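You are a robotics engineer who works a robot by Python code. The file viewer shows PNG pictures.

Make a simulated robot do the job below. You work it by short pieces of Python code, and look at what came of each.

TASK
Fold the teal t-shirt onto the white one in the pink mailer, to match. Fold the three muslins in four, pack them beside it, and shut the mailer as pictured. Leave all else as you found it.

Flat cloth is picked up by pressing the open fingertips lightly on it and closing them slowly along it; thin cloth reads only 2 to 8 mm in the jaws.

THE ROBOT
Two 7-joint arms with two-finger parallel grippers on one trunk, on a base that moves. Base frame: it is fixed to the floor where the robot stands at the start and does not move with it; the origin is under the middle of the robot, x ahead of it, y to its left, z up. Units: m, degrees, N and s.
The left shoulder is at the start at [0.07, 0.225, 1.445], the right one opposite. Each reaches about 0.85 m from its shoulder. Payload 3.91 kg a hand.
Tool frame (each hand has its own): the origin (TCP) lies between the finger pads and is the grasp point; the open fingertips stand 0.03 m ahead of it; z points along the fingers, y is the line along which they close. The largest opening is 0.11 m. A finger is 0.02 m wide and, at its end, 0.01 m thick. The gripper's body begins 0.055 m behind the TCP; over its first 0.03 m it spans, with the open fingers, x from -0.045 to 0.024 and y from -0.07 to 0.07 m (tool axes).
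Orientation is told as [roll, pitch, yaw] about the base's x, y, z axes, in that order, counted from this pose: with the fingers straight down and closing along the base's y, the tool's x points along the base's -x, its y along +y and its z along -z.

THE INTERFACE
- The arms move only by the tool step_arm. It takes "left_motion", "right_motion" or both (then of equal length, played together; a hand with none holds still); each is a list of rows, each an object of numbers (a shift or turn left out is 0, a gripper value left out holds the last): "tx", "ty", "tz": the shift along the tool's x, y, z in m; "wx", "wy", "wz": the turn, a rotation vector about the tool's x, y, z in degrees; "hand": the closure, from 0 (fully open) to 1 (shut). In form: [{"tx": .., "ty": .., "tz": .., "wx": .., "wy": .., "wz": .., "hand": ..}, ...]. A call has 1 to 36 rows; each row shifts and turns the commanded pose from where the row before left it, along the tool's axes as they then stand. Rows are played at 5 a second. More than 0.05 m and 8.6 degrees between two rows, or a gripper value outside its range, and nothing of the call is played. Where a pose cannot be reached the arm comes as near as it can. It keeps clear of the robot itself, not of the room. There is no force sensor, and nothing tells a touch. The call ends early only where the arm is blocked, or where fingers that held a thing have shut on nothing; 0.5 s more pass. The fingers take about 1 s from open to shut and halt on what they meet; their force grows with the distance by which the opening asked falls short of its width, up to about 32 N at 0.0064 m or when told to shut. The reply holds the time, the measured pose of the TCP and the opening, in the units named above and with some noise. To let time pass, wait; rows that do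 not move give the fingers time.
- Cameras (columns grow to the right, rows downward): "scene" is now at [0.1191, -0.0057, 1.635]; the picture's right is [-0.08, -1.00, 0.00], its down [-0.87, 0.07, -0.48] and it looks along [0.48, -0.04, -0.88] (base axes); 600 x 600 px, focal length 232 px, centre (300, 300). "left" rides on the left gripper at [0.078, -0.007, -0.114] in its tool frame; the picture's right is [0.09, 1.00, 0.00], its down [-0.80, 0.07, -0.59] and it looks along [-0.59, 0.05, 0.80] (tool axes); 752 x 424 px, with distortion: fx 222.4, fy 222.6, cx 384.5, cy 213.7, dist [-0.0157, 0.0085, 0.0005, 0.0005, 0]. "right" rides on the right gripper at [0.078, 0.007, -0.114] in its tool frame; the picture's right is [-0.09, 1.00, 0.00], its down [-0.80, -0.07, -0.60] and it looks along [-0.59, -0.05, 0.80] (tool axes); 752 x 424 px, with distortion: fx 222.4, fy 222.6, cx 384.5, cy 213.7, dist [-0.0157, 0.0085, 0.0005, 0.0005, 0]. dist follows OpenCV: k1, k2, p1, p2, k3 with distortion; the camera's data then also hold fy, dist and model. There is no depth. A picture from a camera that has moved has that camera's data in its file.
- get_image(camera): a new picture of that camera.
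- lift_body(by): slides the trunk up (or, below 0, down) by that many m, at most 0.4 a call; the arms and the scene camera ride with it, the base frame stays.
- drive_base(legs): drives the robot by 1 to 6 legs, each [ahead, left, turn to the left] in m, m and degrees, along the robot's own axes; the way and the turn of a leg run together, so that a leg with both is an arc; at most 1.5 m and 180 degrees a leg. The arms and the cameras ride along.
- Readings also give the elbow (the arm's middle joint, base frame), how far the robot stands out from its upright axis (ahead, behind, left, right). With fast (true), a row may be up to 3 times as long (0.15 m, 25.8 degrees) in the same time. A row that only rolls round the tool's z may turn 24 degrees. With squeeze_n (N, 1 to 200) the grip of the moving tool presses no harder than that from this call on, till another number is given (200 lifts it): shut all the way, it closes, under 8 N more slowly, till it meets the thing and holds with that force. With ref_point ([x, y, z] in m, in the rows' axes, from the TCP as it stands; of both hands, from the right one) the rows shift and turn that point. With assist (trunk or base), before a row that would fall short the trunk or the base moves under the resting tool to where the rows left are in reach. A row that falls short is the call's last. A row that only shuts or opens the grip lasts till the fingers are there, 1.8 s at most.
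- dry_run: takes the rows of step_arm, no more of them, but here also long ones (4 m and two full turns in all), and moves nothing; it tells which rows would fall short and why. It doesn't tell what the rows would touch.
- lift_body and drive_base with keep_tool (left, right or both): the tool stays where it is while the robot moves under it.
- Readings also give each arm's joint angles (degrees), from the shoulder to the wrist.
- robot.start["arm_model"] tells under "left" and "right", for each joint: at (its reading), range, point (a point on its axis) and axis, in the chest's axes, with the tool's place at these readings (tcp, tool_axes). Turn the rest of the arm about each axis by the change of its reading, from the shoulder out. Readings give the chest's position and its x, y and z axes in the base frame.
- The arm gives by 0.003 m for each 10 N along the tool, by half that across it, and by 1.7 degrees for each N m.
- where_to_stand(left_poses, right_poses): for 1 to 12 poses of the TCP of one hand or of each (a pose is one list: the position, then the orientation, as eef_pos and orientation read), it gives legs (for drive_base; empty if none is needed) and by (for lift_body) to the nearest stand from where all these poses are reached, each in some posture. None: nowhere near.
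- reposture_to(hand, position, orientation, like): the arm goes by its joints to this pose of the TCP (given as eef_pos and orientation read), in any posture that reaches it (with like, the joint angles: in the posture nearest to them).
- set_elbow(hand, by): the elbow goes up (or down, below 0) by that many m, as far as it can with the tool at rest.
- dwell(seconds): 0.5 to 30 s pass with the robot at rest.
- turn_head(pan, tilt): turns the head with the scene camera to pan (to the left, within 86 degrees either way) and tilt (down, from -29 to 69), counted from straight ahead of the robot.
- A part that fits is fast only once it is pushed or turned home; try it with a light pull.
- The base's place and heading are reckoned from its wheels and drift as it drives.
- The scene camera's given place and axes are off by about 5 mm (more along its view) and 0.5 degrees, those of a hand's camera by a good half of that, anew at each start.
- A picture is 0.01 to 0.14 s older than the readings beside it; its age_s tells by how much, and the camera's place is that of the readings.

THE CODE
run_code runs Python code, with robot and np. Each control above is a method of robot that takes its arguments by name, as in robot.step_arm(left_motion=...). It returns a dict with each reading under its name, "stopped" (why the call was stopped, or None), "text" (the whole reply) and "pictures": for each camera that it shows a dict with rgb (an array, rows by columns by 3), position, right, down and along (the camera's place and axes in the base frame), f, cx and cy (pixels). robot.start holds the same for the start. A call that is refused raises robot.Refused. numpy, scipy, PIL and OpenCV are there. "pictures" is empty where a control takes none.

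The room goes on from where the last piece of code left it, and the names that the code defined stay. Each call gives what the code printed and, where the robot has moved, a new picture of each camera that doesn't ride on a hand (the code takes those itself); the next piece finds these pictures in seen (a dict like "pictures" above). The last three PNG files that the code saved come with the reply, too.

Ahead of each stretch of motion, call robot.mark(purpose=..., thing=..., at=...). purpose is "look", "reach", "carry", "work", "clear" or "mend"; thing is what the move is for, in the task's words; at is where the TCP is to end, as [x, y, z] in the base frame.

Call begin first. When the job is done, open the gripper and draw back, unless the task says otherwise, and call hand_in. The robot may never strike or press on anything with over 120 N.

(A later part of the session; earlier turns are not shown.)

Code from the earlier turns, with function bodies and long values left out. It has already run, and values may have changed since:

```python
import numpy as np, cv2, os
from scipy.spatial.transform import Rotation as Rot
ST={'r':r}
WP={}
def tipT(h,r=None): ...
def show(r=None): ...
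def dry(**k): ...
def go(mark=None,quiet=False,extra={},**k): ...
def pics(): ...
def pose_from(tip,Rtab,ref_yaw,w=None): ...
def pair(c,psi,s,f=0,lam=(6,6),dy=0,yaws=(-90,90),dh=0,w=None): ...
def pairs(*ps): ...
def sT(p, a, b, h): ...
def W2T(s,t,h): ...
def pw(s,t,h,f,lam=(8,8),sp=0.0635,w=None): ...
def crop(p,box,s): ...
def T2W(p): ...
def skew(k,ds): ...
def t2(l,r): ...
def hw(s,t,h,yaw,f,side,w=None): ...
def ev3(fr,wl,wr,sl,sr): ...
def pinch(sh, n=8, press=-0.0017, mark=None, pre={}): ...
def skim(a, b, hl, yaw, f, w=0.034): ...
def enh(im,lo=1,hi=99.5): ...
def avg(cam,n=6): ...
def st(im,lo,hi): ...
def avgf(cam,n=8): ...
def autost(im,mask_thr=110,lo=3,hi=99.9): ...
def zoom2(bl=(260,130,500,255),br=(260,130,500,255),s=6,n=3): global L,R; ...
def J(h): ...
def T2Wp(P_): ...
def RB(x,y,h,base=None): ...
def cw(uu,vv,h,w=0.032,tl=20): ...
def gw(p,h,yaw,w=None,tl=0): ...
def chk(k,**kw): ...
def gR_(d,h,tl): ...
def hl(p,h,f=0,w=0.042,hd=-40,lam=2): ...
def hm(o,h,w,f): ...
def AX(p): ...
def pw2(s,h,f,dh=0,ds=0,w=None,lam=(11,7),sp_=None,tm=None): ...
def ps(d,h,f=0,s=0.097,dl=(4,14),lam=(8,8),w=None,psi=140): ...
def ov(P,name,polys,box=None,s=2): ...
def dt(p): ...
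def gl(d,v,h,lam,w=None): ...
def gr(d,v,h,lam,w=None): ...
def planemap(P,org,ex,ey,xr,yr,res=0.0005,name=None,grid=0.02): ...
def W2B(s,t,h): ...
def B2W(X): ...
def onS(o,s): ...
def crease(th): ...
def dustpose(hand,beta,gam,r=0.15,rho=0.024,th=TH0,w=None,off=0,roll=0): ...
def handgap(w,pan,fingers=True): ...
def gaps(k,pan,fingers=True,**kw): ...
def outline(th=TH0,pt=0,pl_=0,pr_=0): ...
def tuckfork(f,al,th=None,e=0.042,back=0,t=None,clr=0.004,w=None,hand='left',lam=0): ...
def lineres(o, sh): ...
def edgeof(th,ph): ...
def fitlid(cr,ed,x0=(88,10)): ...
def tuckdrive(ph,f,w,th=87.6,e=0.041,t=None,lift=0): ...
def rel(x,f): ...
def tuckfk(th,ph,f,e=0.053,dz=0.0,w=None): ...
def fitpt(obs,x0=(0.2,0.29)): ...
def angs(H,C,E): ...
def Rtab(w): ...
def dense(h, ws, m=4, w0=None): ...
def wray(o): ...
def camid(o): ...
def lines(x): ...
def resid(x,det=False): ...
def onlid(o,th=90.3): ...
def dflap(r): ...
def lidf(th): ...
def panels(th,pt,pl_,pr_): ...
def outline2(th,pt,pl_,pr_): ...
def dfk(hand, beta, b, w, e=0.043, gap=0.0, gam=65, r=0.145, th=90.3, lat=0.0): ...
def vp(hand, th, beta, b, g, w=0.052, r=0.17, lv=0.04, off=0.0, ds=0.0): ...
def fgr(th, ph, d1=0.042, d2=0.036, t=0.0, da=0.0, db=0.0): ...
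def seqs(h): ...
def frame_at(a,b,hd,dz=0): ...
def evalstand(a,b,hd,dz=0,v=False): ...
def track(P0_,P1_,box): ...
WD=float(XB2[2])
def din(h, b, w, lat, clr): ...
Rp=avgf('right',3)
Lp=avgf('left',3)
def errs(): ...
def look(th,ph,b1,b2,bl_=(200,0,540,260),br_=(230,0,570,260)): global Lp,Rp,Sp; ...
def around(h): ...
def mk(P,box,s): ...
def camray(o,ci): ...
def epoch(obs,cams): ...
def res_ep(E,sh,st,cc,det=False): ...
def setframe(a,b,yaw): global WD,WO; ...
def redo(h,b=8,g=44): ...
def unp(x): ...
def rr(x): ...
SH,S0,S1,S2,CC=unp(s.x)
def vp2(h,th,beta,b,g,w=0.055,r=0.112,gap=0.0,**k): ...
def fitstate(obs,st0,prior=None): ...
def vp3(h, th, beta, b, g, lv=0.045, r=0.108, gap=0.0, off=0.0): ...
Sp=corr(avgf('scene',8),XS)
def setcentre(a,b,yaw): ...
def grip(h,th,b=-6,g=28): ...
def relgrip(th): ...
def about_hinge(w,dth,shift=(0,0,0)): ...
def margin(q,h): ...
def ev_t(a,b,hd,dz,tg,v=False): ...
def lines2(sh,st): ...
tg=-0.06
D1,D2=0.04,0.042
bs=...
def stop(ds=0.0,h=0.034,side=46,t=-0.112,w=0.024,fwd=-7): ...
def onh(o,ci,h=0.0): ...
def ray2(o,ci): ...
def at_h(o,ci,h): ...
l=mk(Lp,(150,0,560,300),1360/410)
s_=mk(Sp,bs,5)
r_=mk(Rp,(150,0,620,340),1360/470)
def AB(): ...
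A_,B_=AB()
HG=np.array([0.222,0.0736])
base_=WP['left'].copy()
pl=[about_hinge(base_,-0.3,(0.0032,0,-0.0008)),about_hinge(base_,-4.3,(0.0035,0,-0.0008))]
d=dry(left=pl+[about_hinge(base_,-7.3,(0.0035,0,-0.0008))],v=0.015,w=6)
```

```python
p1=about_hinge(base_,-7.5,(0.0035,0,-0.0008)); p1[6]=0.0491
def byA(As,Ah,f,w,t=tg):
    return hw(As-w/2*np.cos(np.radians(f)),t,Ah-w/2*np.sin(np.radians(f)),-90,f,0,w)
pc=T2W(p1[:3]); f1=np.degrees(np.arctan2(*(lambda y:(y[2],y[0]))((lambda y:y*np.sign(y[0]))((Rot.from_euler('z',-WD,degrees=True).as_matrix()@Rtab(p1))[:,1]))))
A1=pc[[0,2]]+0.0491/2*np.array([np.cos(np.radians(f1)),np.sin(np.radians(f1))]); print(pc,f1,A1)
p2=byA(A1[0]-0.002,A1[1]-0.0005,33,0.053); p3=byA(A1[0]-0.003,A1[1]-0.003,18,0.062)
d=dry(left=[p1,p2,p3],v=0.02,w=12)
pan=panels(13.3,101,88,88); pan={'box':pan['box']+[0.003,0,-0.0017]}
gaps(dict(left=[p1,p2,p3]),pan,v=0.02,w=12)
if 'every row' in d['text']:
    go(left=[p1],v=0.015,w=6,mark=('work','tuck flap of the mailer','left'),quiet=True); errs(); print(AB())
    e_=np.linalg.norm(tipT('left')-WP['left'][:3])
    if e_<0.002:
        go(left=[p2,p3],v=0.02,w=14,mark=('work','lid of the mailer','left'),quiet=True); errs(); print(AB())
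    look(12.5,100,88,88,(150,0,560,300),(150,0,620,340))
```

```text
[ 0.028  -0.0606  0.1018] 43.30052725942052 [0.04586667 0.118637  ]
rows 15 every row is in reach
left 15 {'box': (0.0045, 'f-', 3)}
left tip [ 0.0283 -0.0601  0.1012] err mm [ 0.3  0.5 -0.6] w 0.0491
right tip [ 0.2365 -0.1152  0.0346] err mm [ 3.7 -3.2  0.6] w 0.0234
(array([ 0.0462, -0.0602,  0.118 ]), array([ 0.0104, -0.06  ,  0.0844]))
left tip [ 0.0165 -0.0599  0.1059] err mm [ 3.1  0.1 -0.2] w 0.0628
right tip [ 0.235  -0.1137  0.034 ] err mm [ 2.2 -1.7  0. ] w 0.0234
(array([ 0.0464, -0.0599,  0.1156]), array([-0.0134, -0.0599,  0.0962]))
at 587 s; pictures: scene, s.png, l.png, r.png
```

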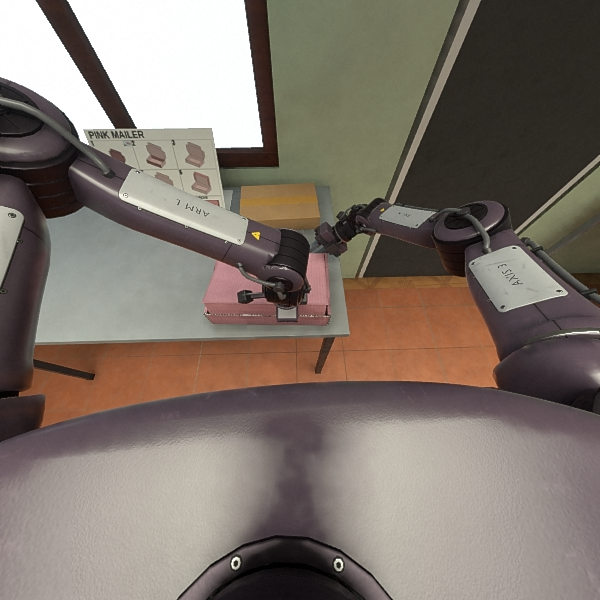

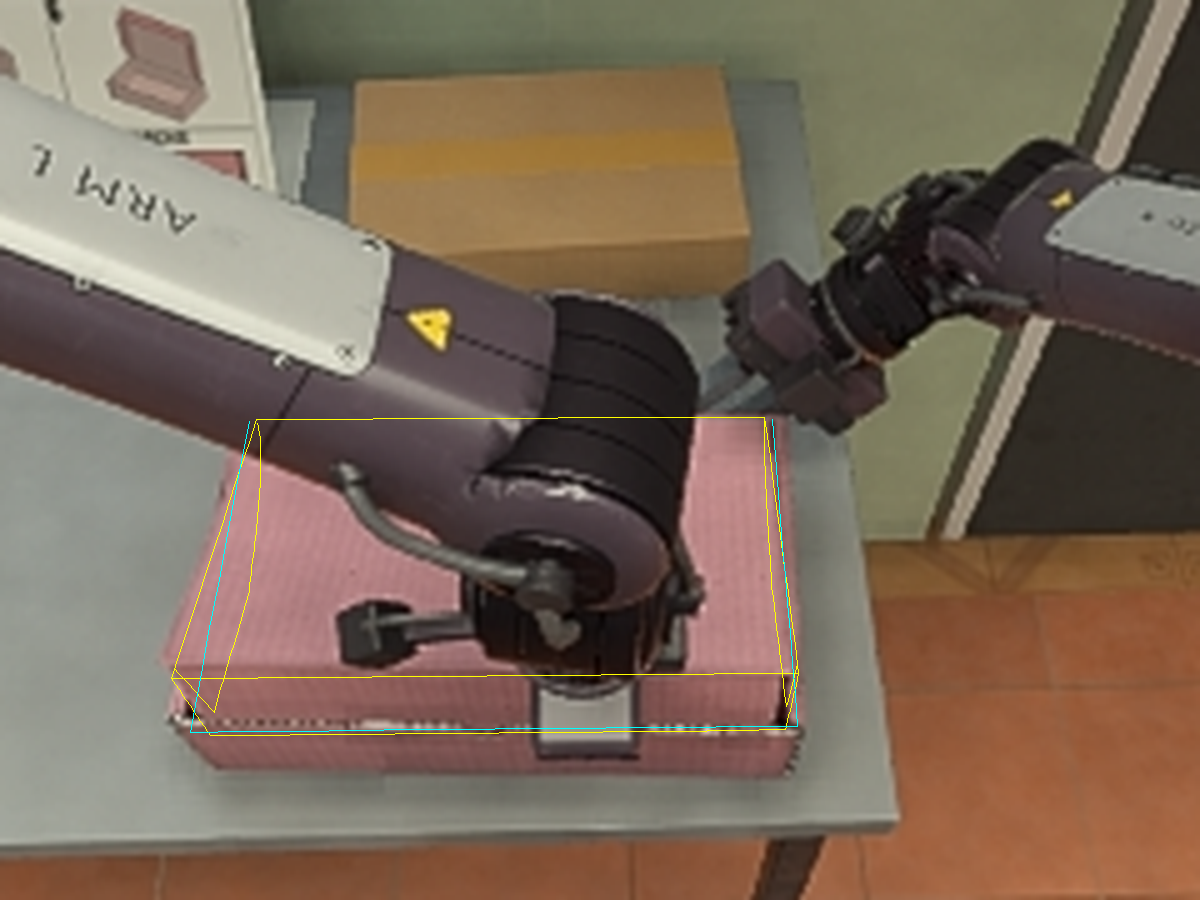

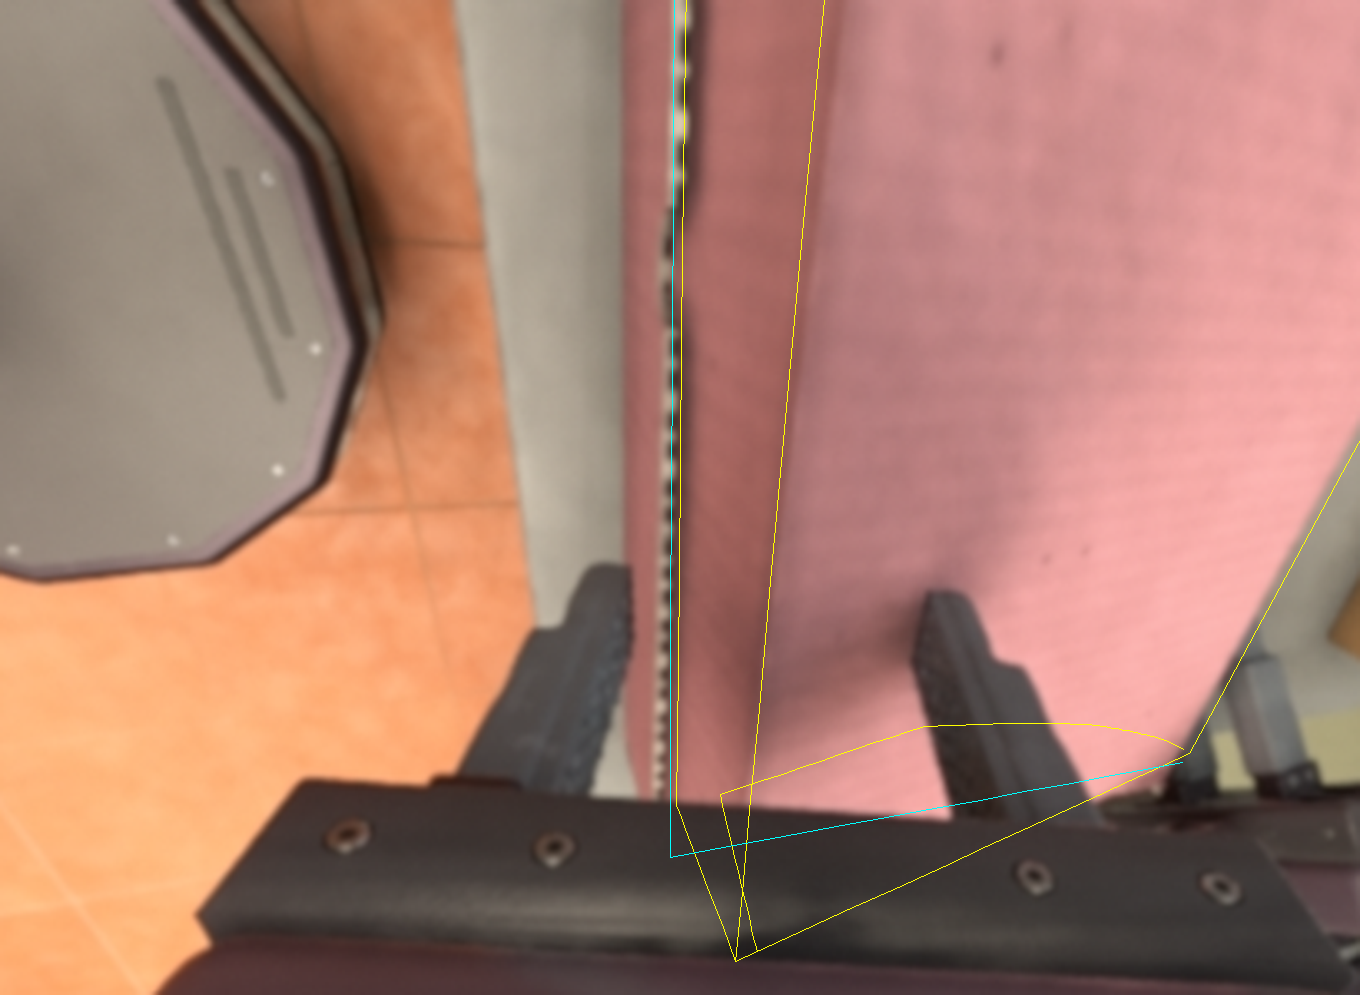

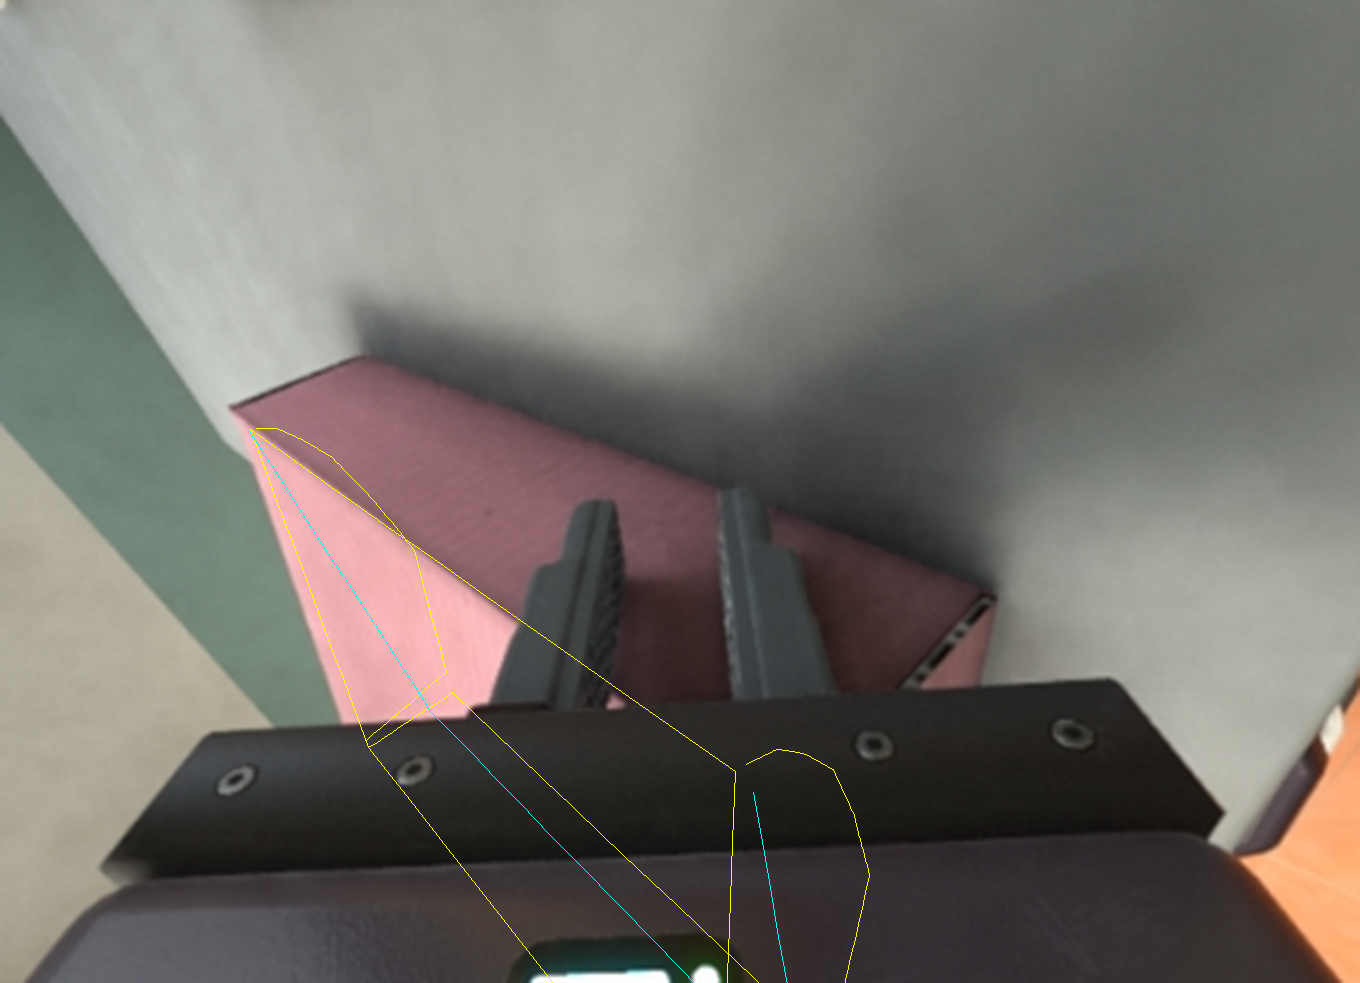

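```python
pl=[byA(0.0395,0.098,14,0.062),byA(0.037,0.081,10,0.062)]
for x in pl: x[6]=None
go(left=pl,v=0.03,w=14,mark=('work','lid of the mailer','left'),quiet=True); errs(); print(AB())
look(1.4,90,88,88,(150,0,560,300),(150,0,620,340))
```

```text
left tip [ 0.01   -0.0594  0.0748] err mm [ 3.5  0.6 -0.8] w 0.0632
right tip [ 0.2349 -0.1134  0.0339] err mm [ 2.1 -1.4 -0.1] w 0.0234
(array([ 0.0411, -0.0594,  0.0803]), array([-0.0211, -0.0594,  0.0693]))
at 589 s; pictures: scene, s.png, l.png, r.png
```

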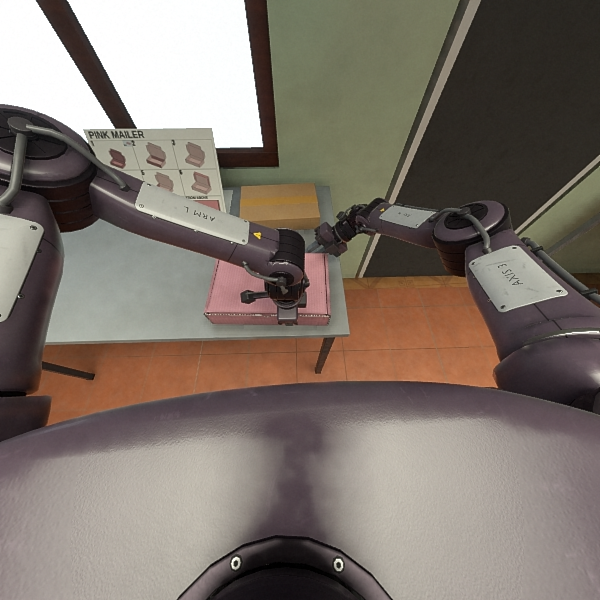

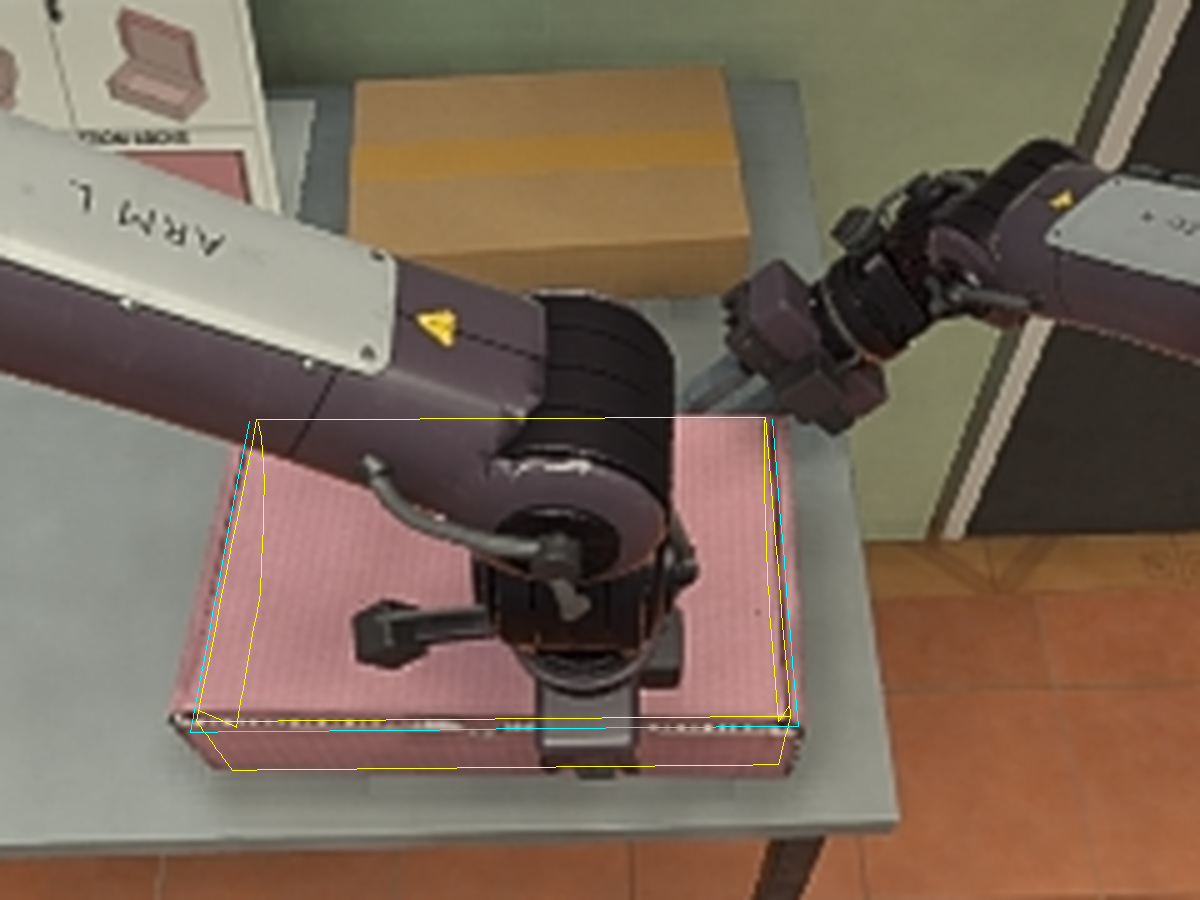

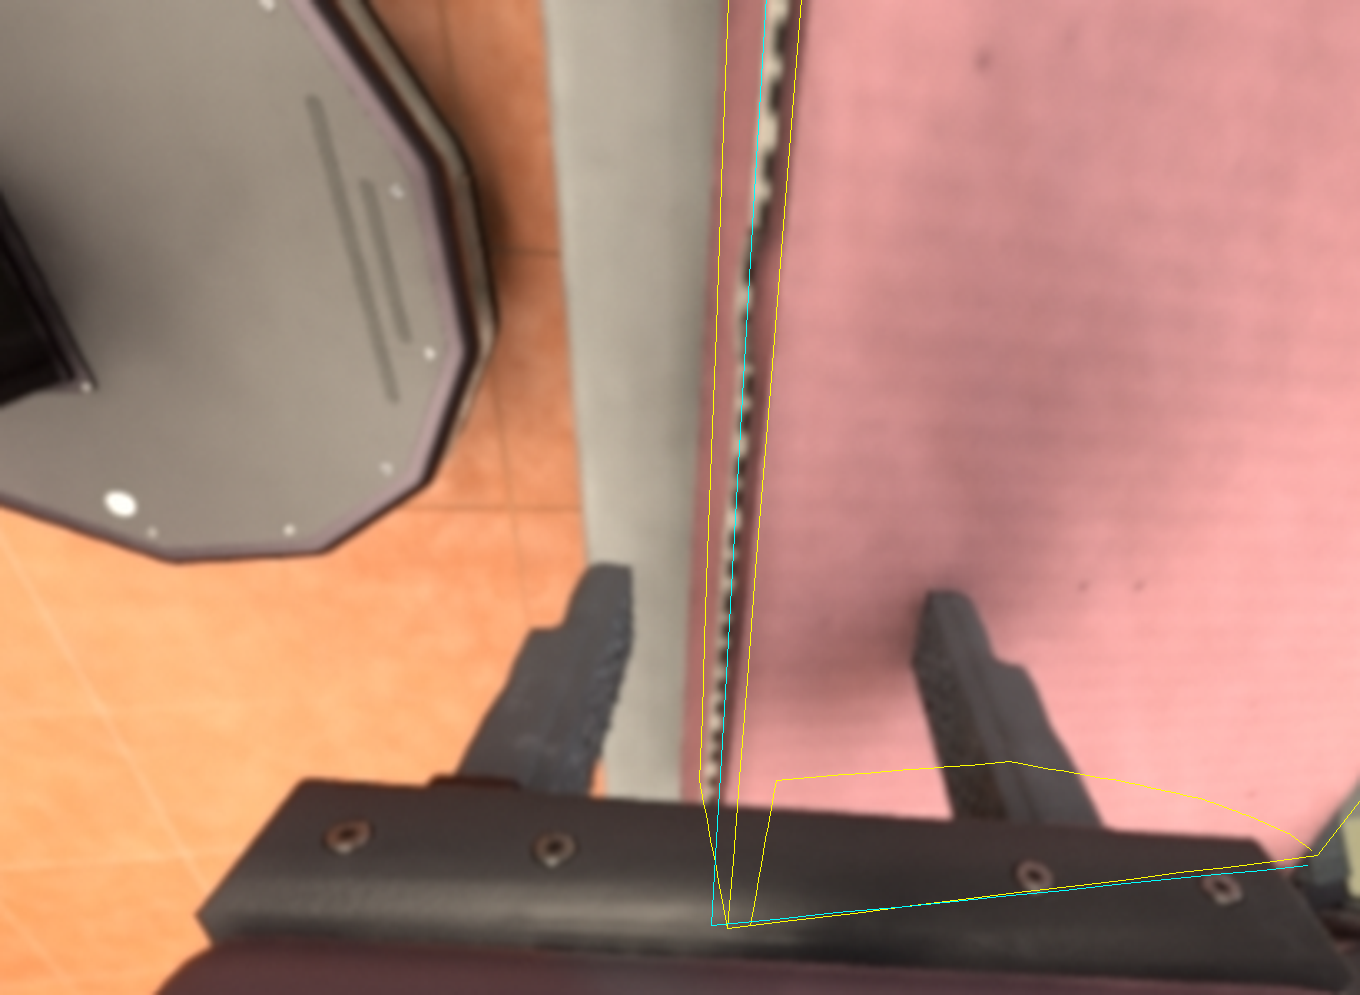

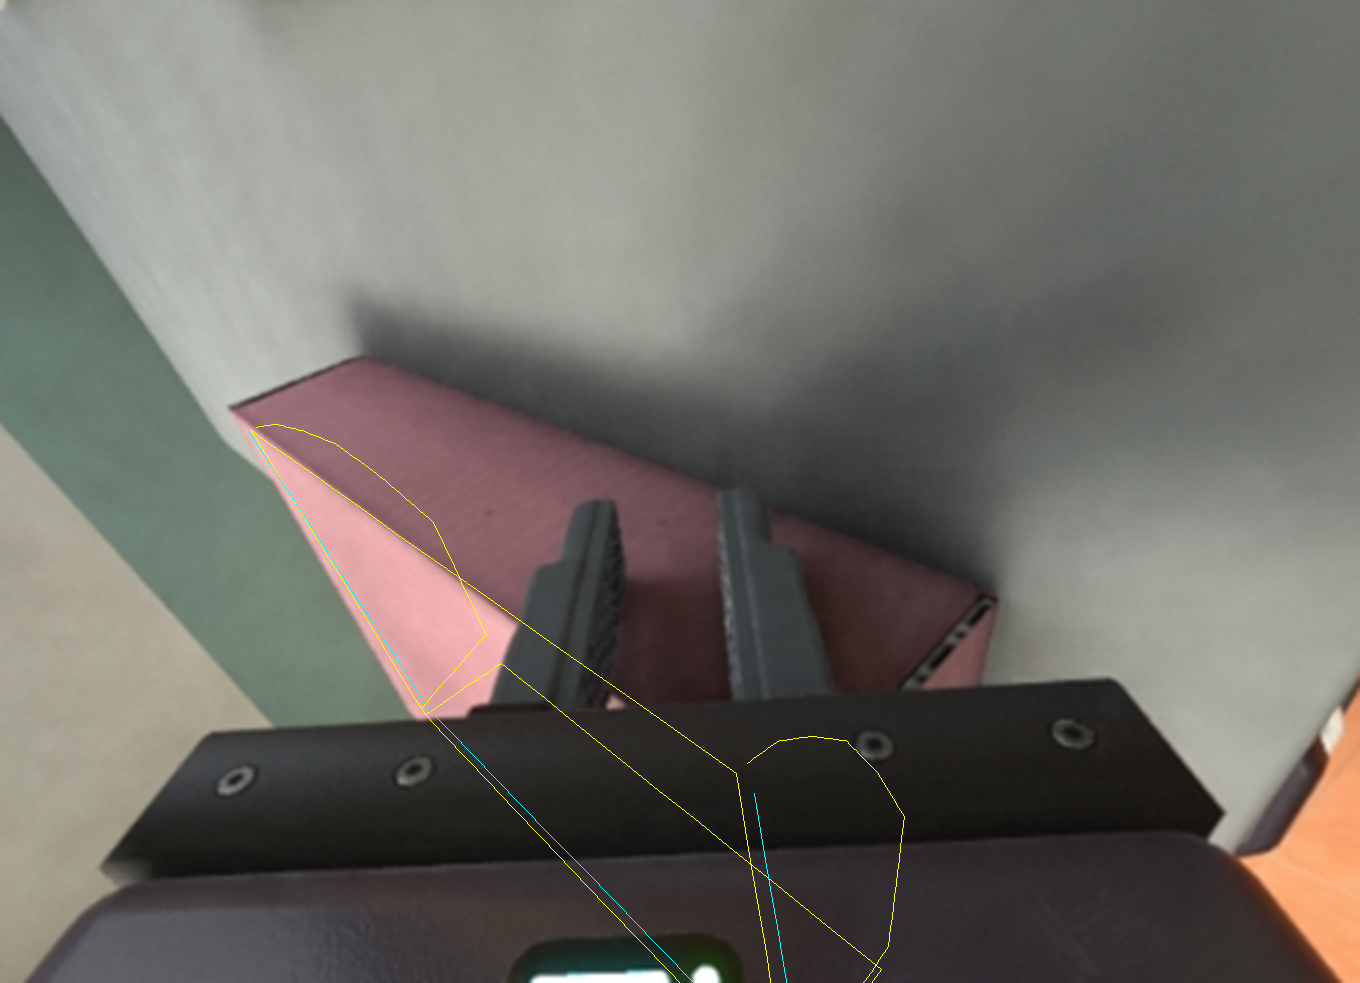

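```python
show()
errs()
print(AB())
```

```text
L tip [ 0.0186 -0.1134  0.0748] cmd [ 0.015  -0.1138  0.0756] ang [-94.3  10.8  -0.9] w 0.0632 q [  99    6 -122  105  -58  -10   93]
R tip [ 0.2386 -0.185   0.0339] cmd [ 0.2366 -0.1834  0.034 ] ang [173.4  -2.   46.5] w 0.0234 q [  75   17 -127   38  -10   56  -23]
t 589.0 chest [0.0604, -0.1403, 1.2665] stopped None
left tip [ 0.01   -0.0594  0.0748] err mm [ 3.5  0.6 -0.8] w 0.0632
right tip [ 0.2349 -0.1134  0.0339] err mm [ 2.1 -1.4 -0.1] w 0.0234
(array([ 0.0411, -0.0594,  0.0803]), array([-0.0211, -0.0594,  0.0693]))
at 589 s; pictures: none, as the robot has not moved
```

```python
look(1.2,95,100,100)
```

```text
at 589 s; pictures: s.png, l.png, r.png
```

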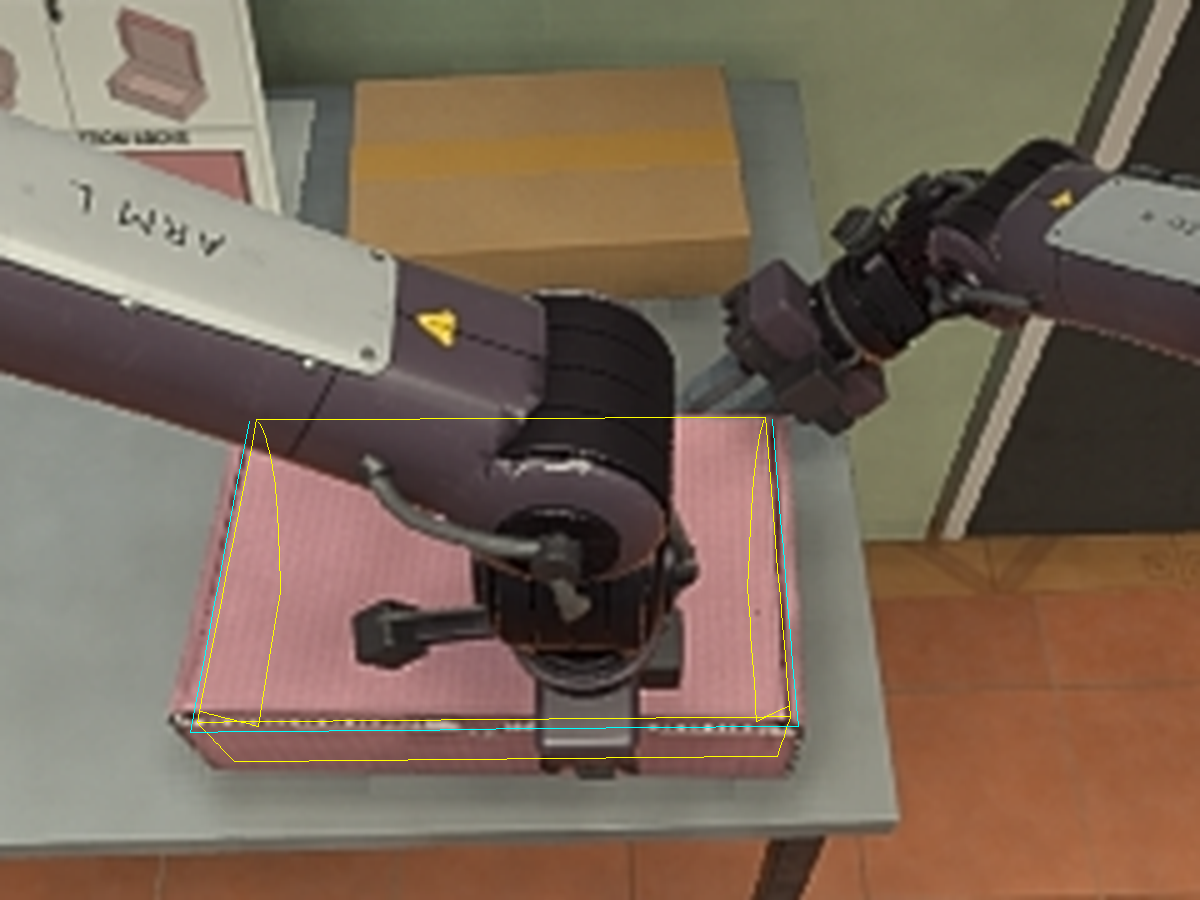

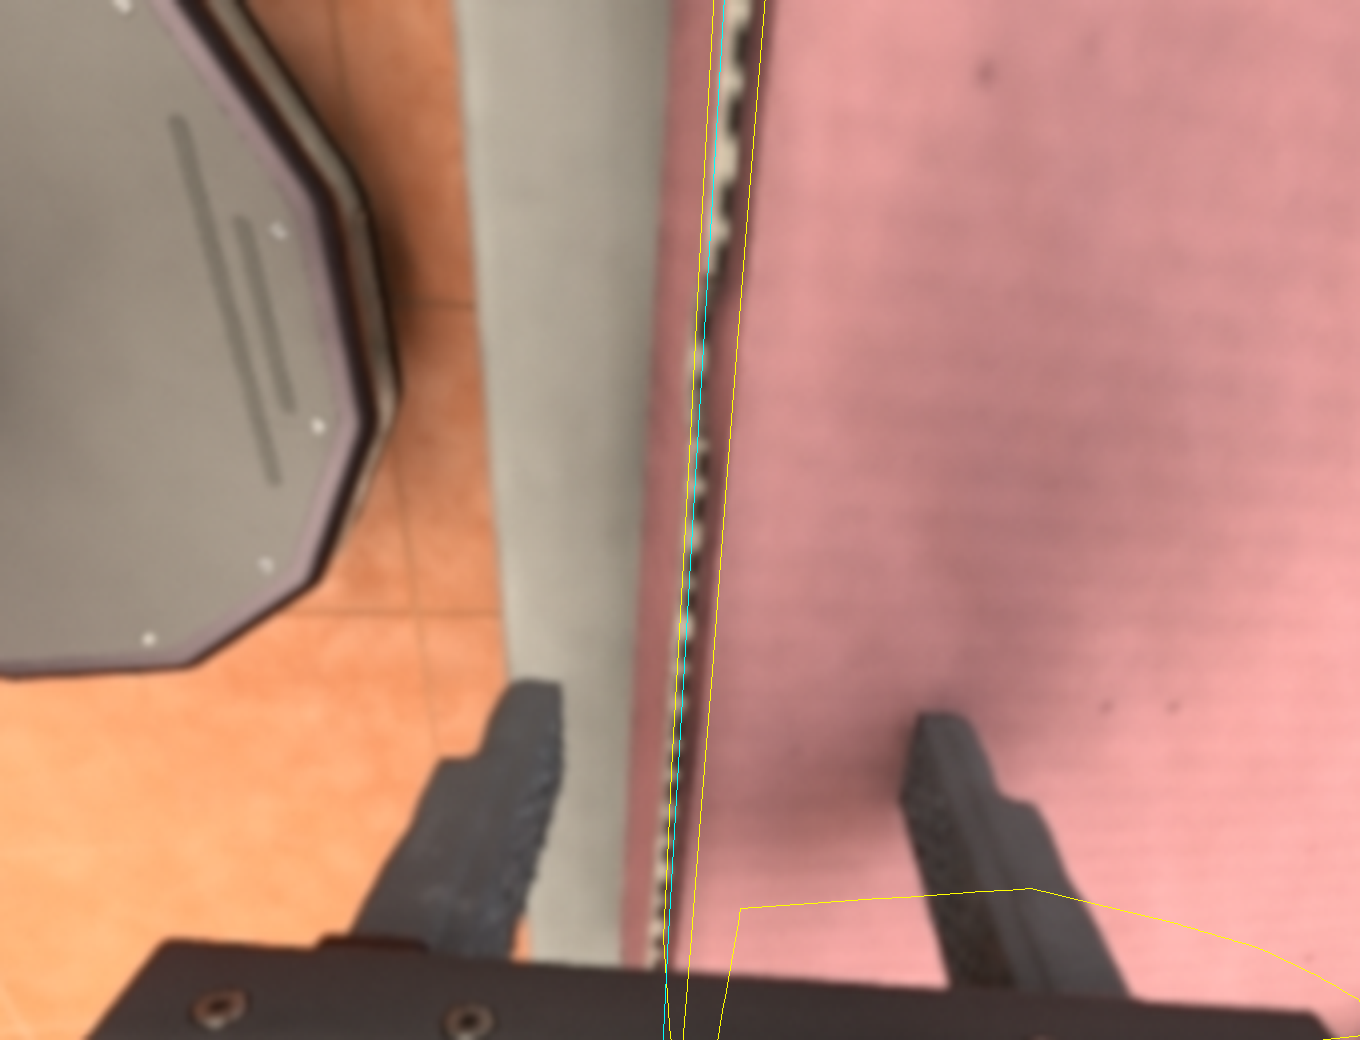

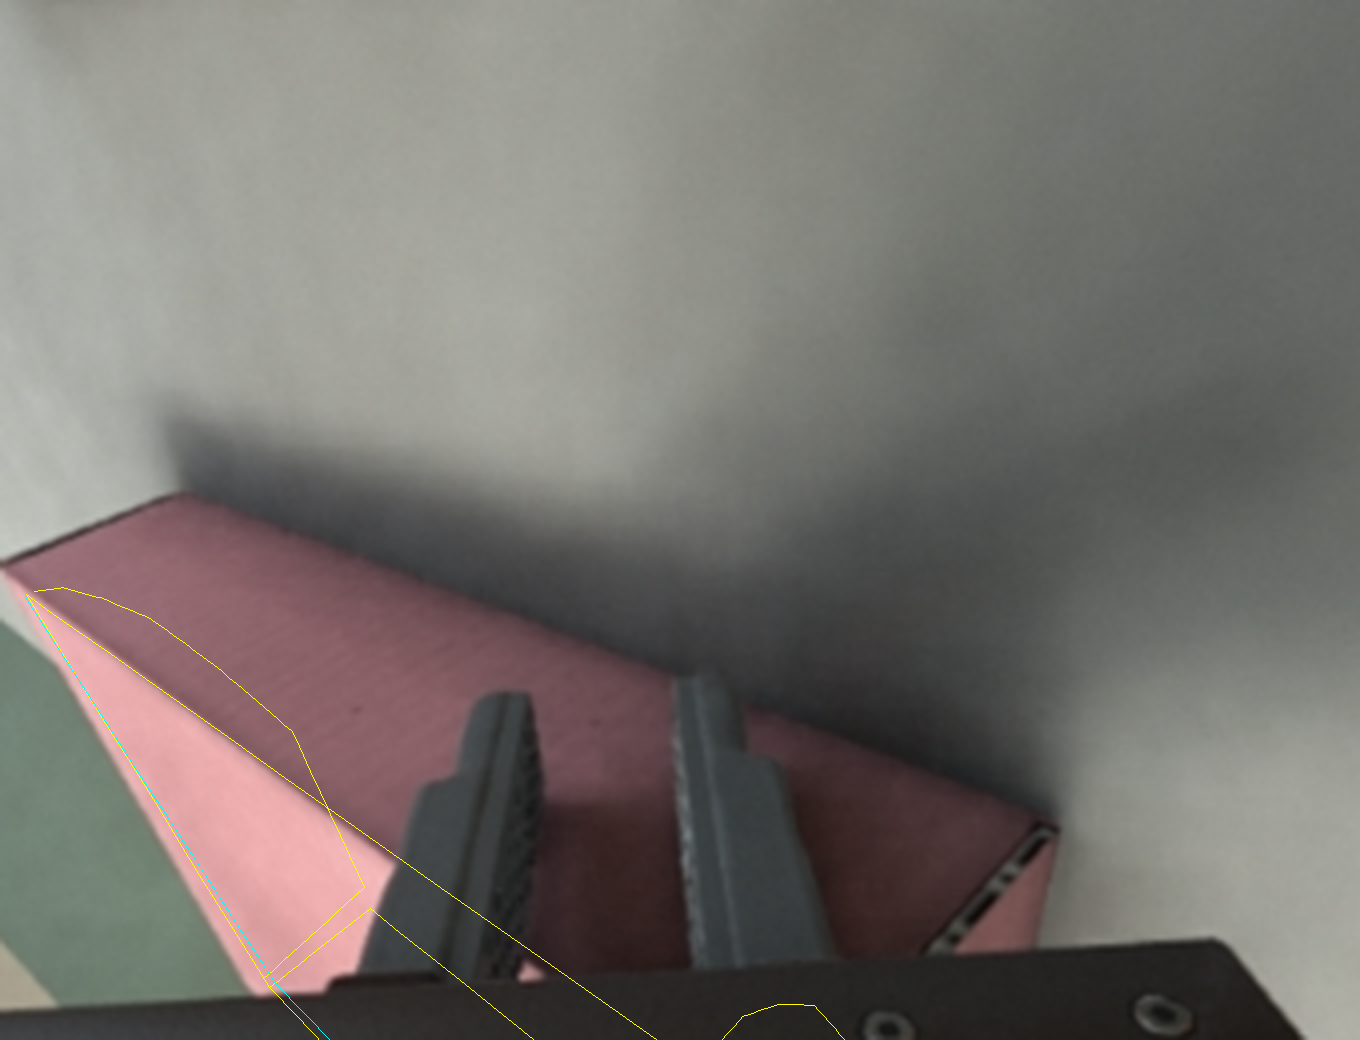

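```python
print(tg)
x=byA(0.037,0.0748,10,0.062,-0.06); x[6]=None
print(np.round(x[:6],4),np.round(WP['left'],4))
d=dry(left=[x]); print(d['text'][:200])
go(left=[x],v=0.02,mark=('work','lid of the pink mailer','left'))
errs(); print(AB())
look(0,95,100,100)
```

```text
-0.06
[  0.015   -0.1138   0.0694 -94.4266   9.9699  -0.7797] [  0.015   -0.1138   0.0756 -94.4266   9.9699  -0.7797   0.062 ]
rows 2 every row is in reach
every row is in reach
L tip [ 0.0184 -0.1133  0.0693] cmd [ 0.015  -0.1138  0.0694] ang [-94.4  10.8  -0.9] w 0.0628 q [  98    6 -122  104  -58  -11   93]
R tip [ 0.2385 -0.1852  0.034 ] cmd [ 0.2366 -0.1834  0.034 ] ang [173.2  -1.9  46.5] w 0.0234 q [  75   17 -127   38  -10   56  -23]
t 590.0 chest [0.0602, -0.1404, 1.2665] stopped None
left tip [ 0.0097 -0.0593  0.0693] err mm [ 3.2  0.7 -0.1] w 0.0628
right tip [ 0.2349 -0.1137  0.034 ] err mm [ 2.1 -1.7  0. ] w 0.0234
(array([ 0.0406, -0.0593,  0.0748]), array([-0.0212, -0.0593,  0.0638]))
at 590 s; pictures: scene, s.png, l.png, r.png
```

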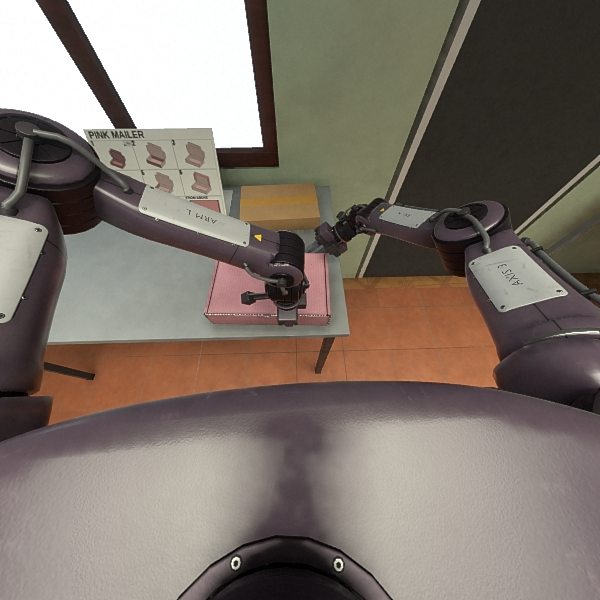

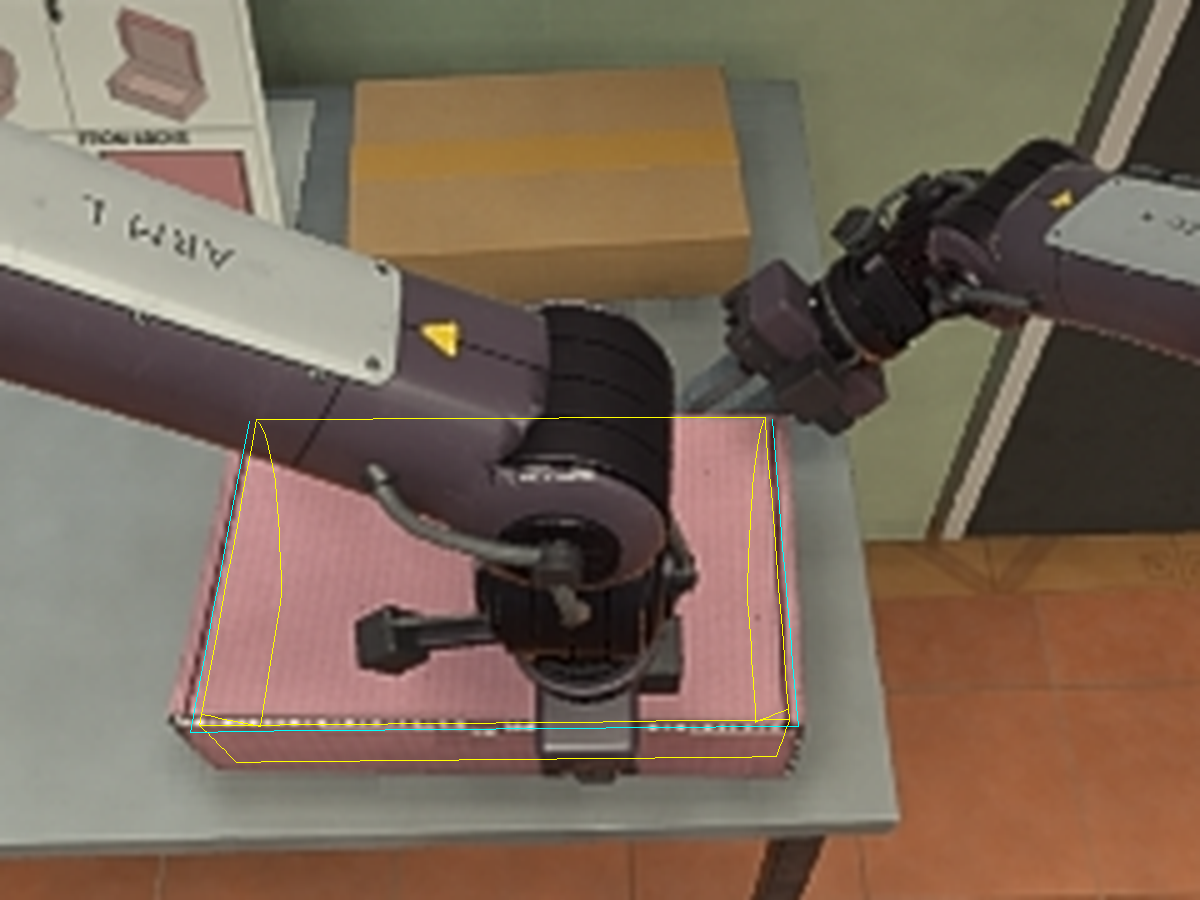

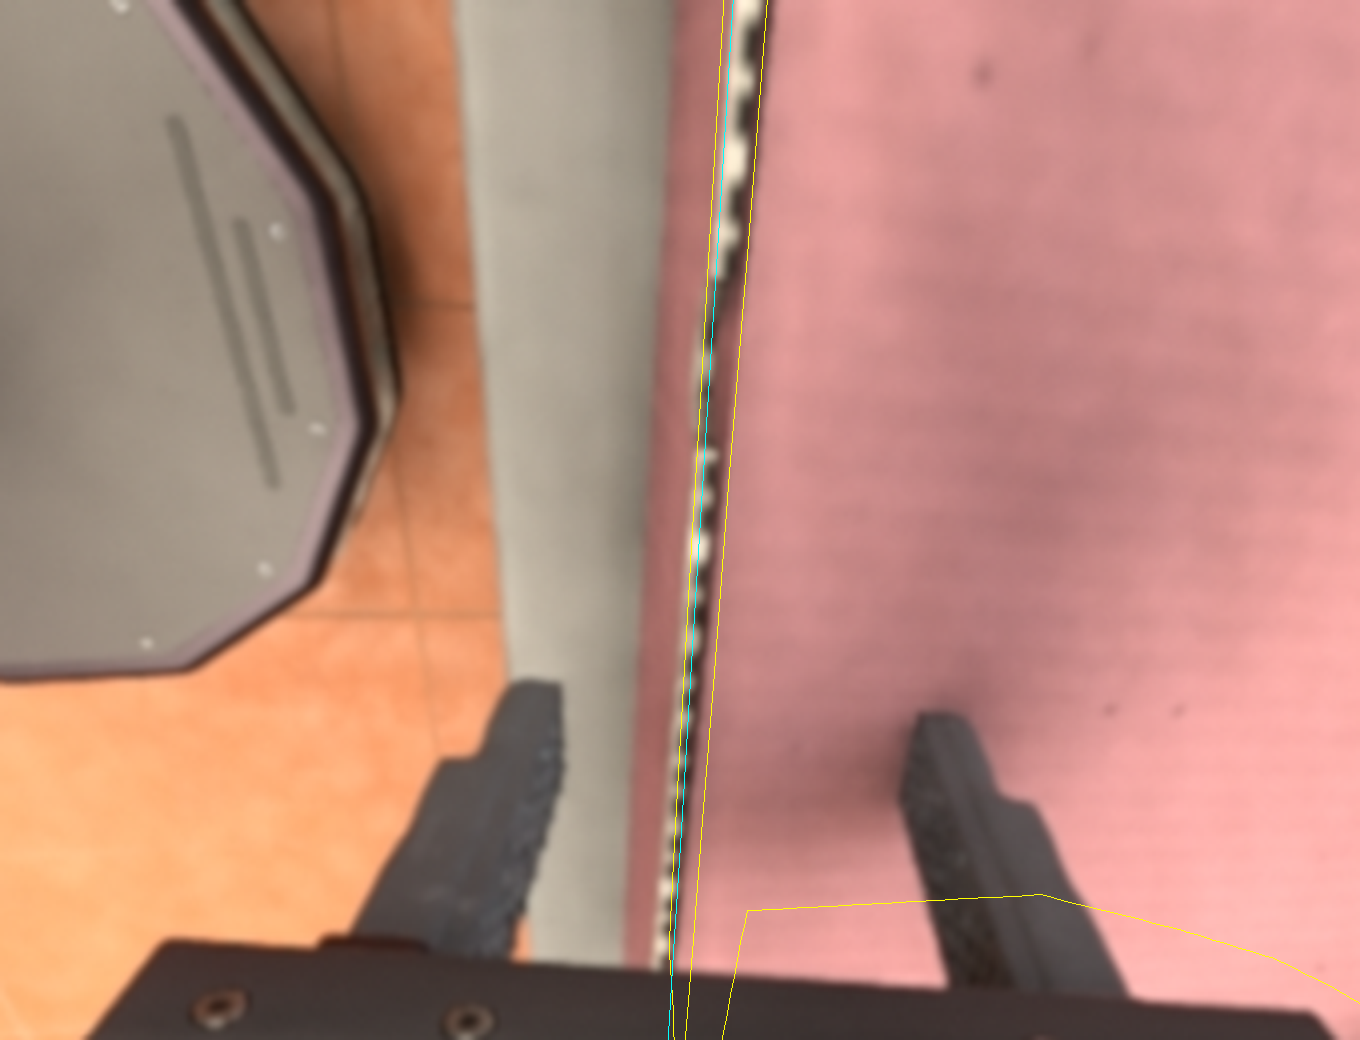

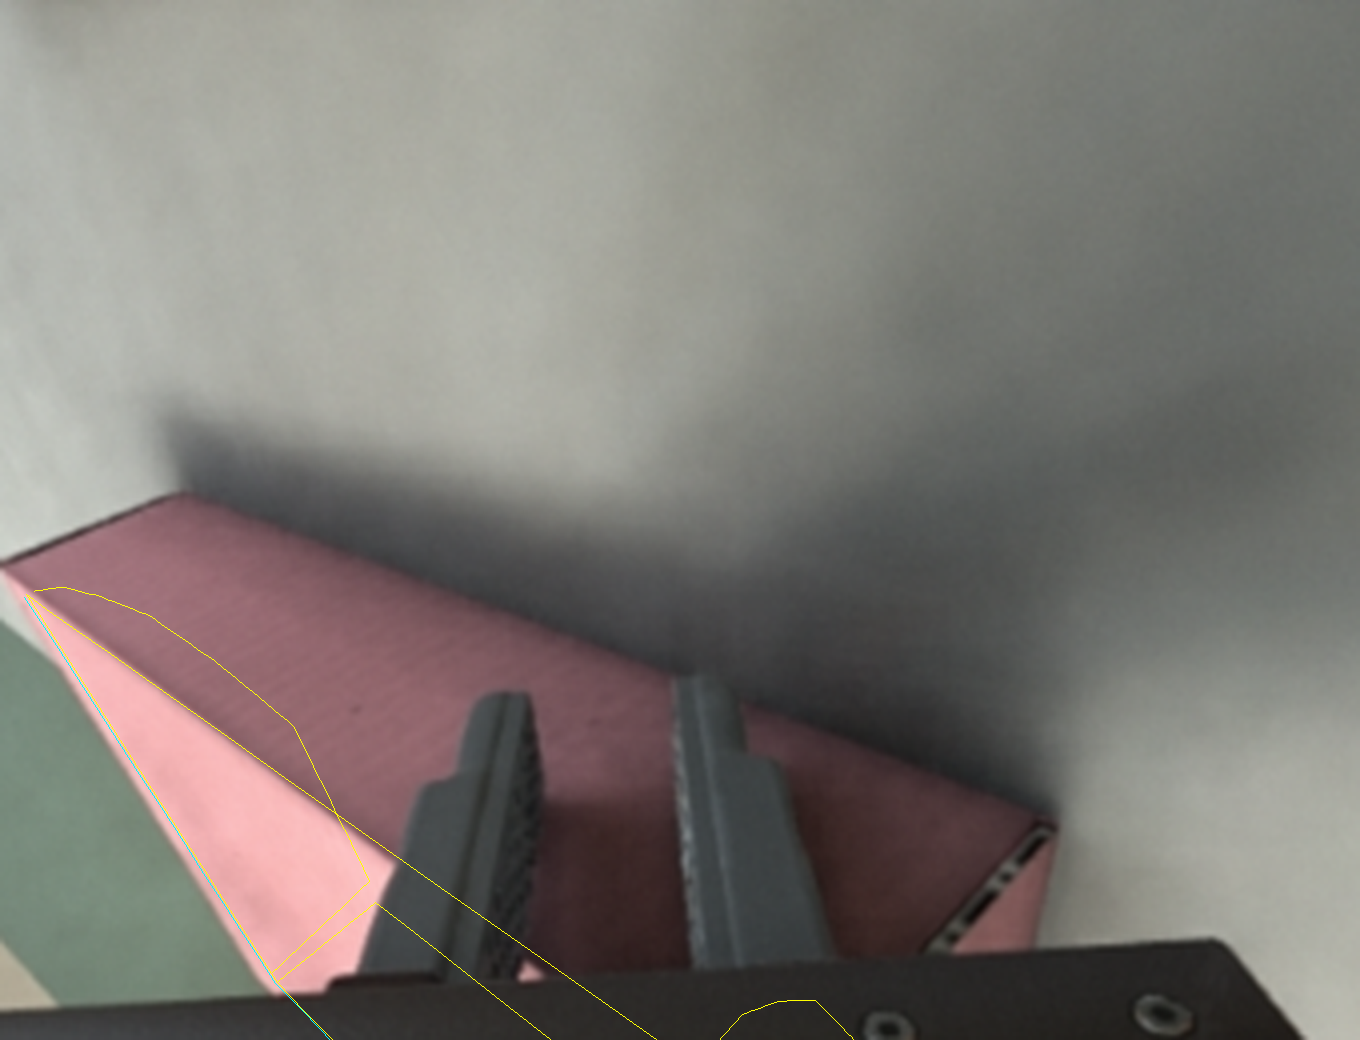

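```python
x=byA(0.037,0.0726,10,0.062,-0.06); x[6]=None
go(left=[x],v=0.02,mark=('work','lid of the pink mailer','left'))
errs(); print(AB())
Lp0=Lp; Rp0=Rp; Sp0=Sp
look(-0.8,95,100,100)
```

```text
L tip [ 0.0184 -0.1132  0.0672] cmd [ 0.015  -0.1138  0.0672] ang [-94.4  10.8  -0.9] w 0.0628 q [  98    6 -123  104  -58  -11   92]
R tip [ 0.2385 -0.1852  0.0339] cmd [ 0.2366 -0.1834  0.034 ] ang [173.4  -2.   46.5] w 0.0234 q [  75   17 -127   38  -10   56  -23]
t 590.5 chest [0.0602, -0.1406, 1.2665] stopped None
left tip [ 0.0097 -0.0592  0.0672] err mm [3.2 0.8 0. ] w 0.0628
right tip [ 0.2348 -0.1137  0.0339] err mm [ 2.  -1.7 -0.1] w 0.0234
(array([ 0.0406, -0.0592,  0.0727]), array([-0.0212, -0.0592,  0.0617]))
at 591 s; pictures: scene, s.png, l.png, r.png
```

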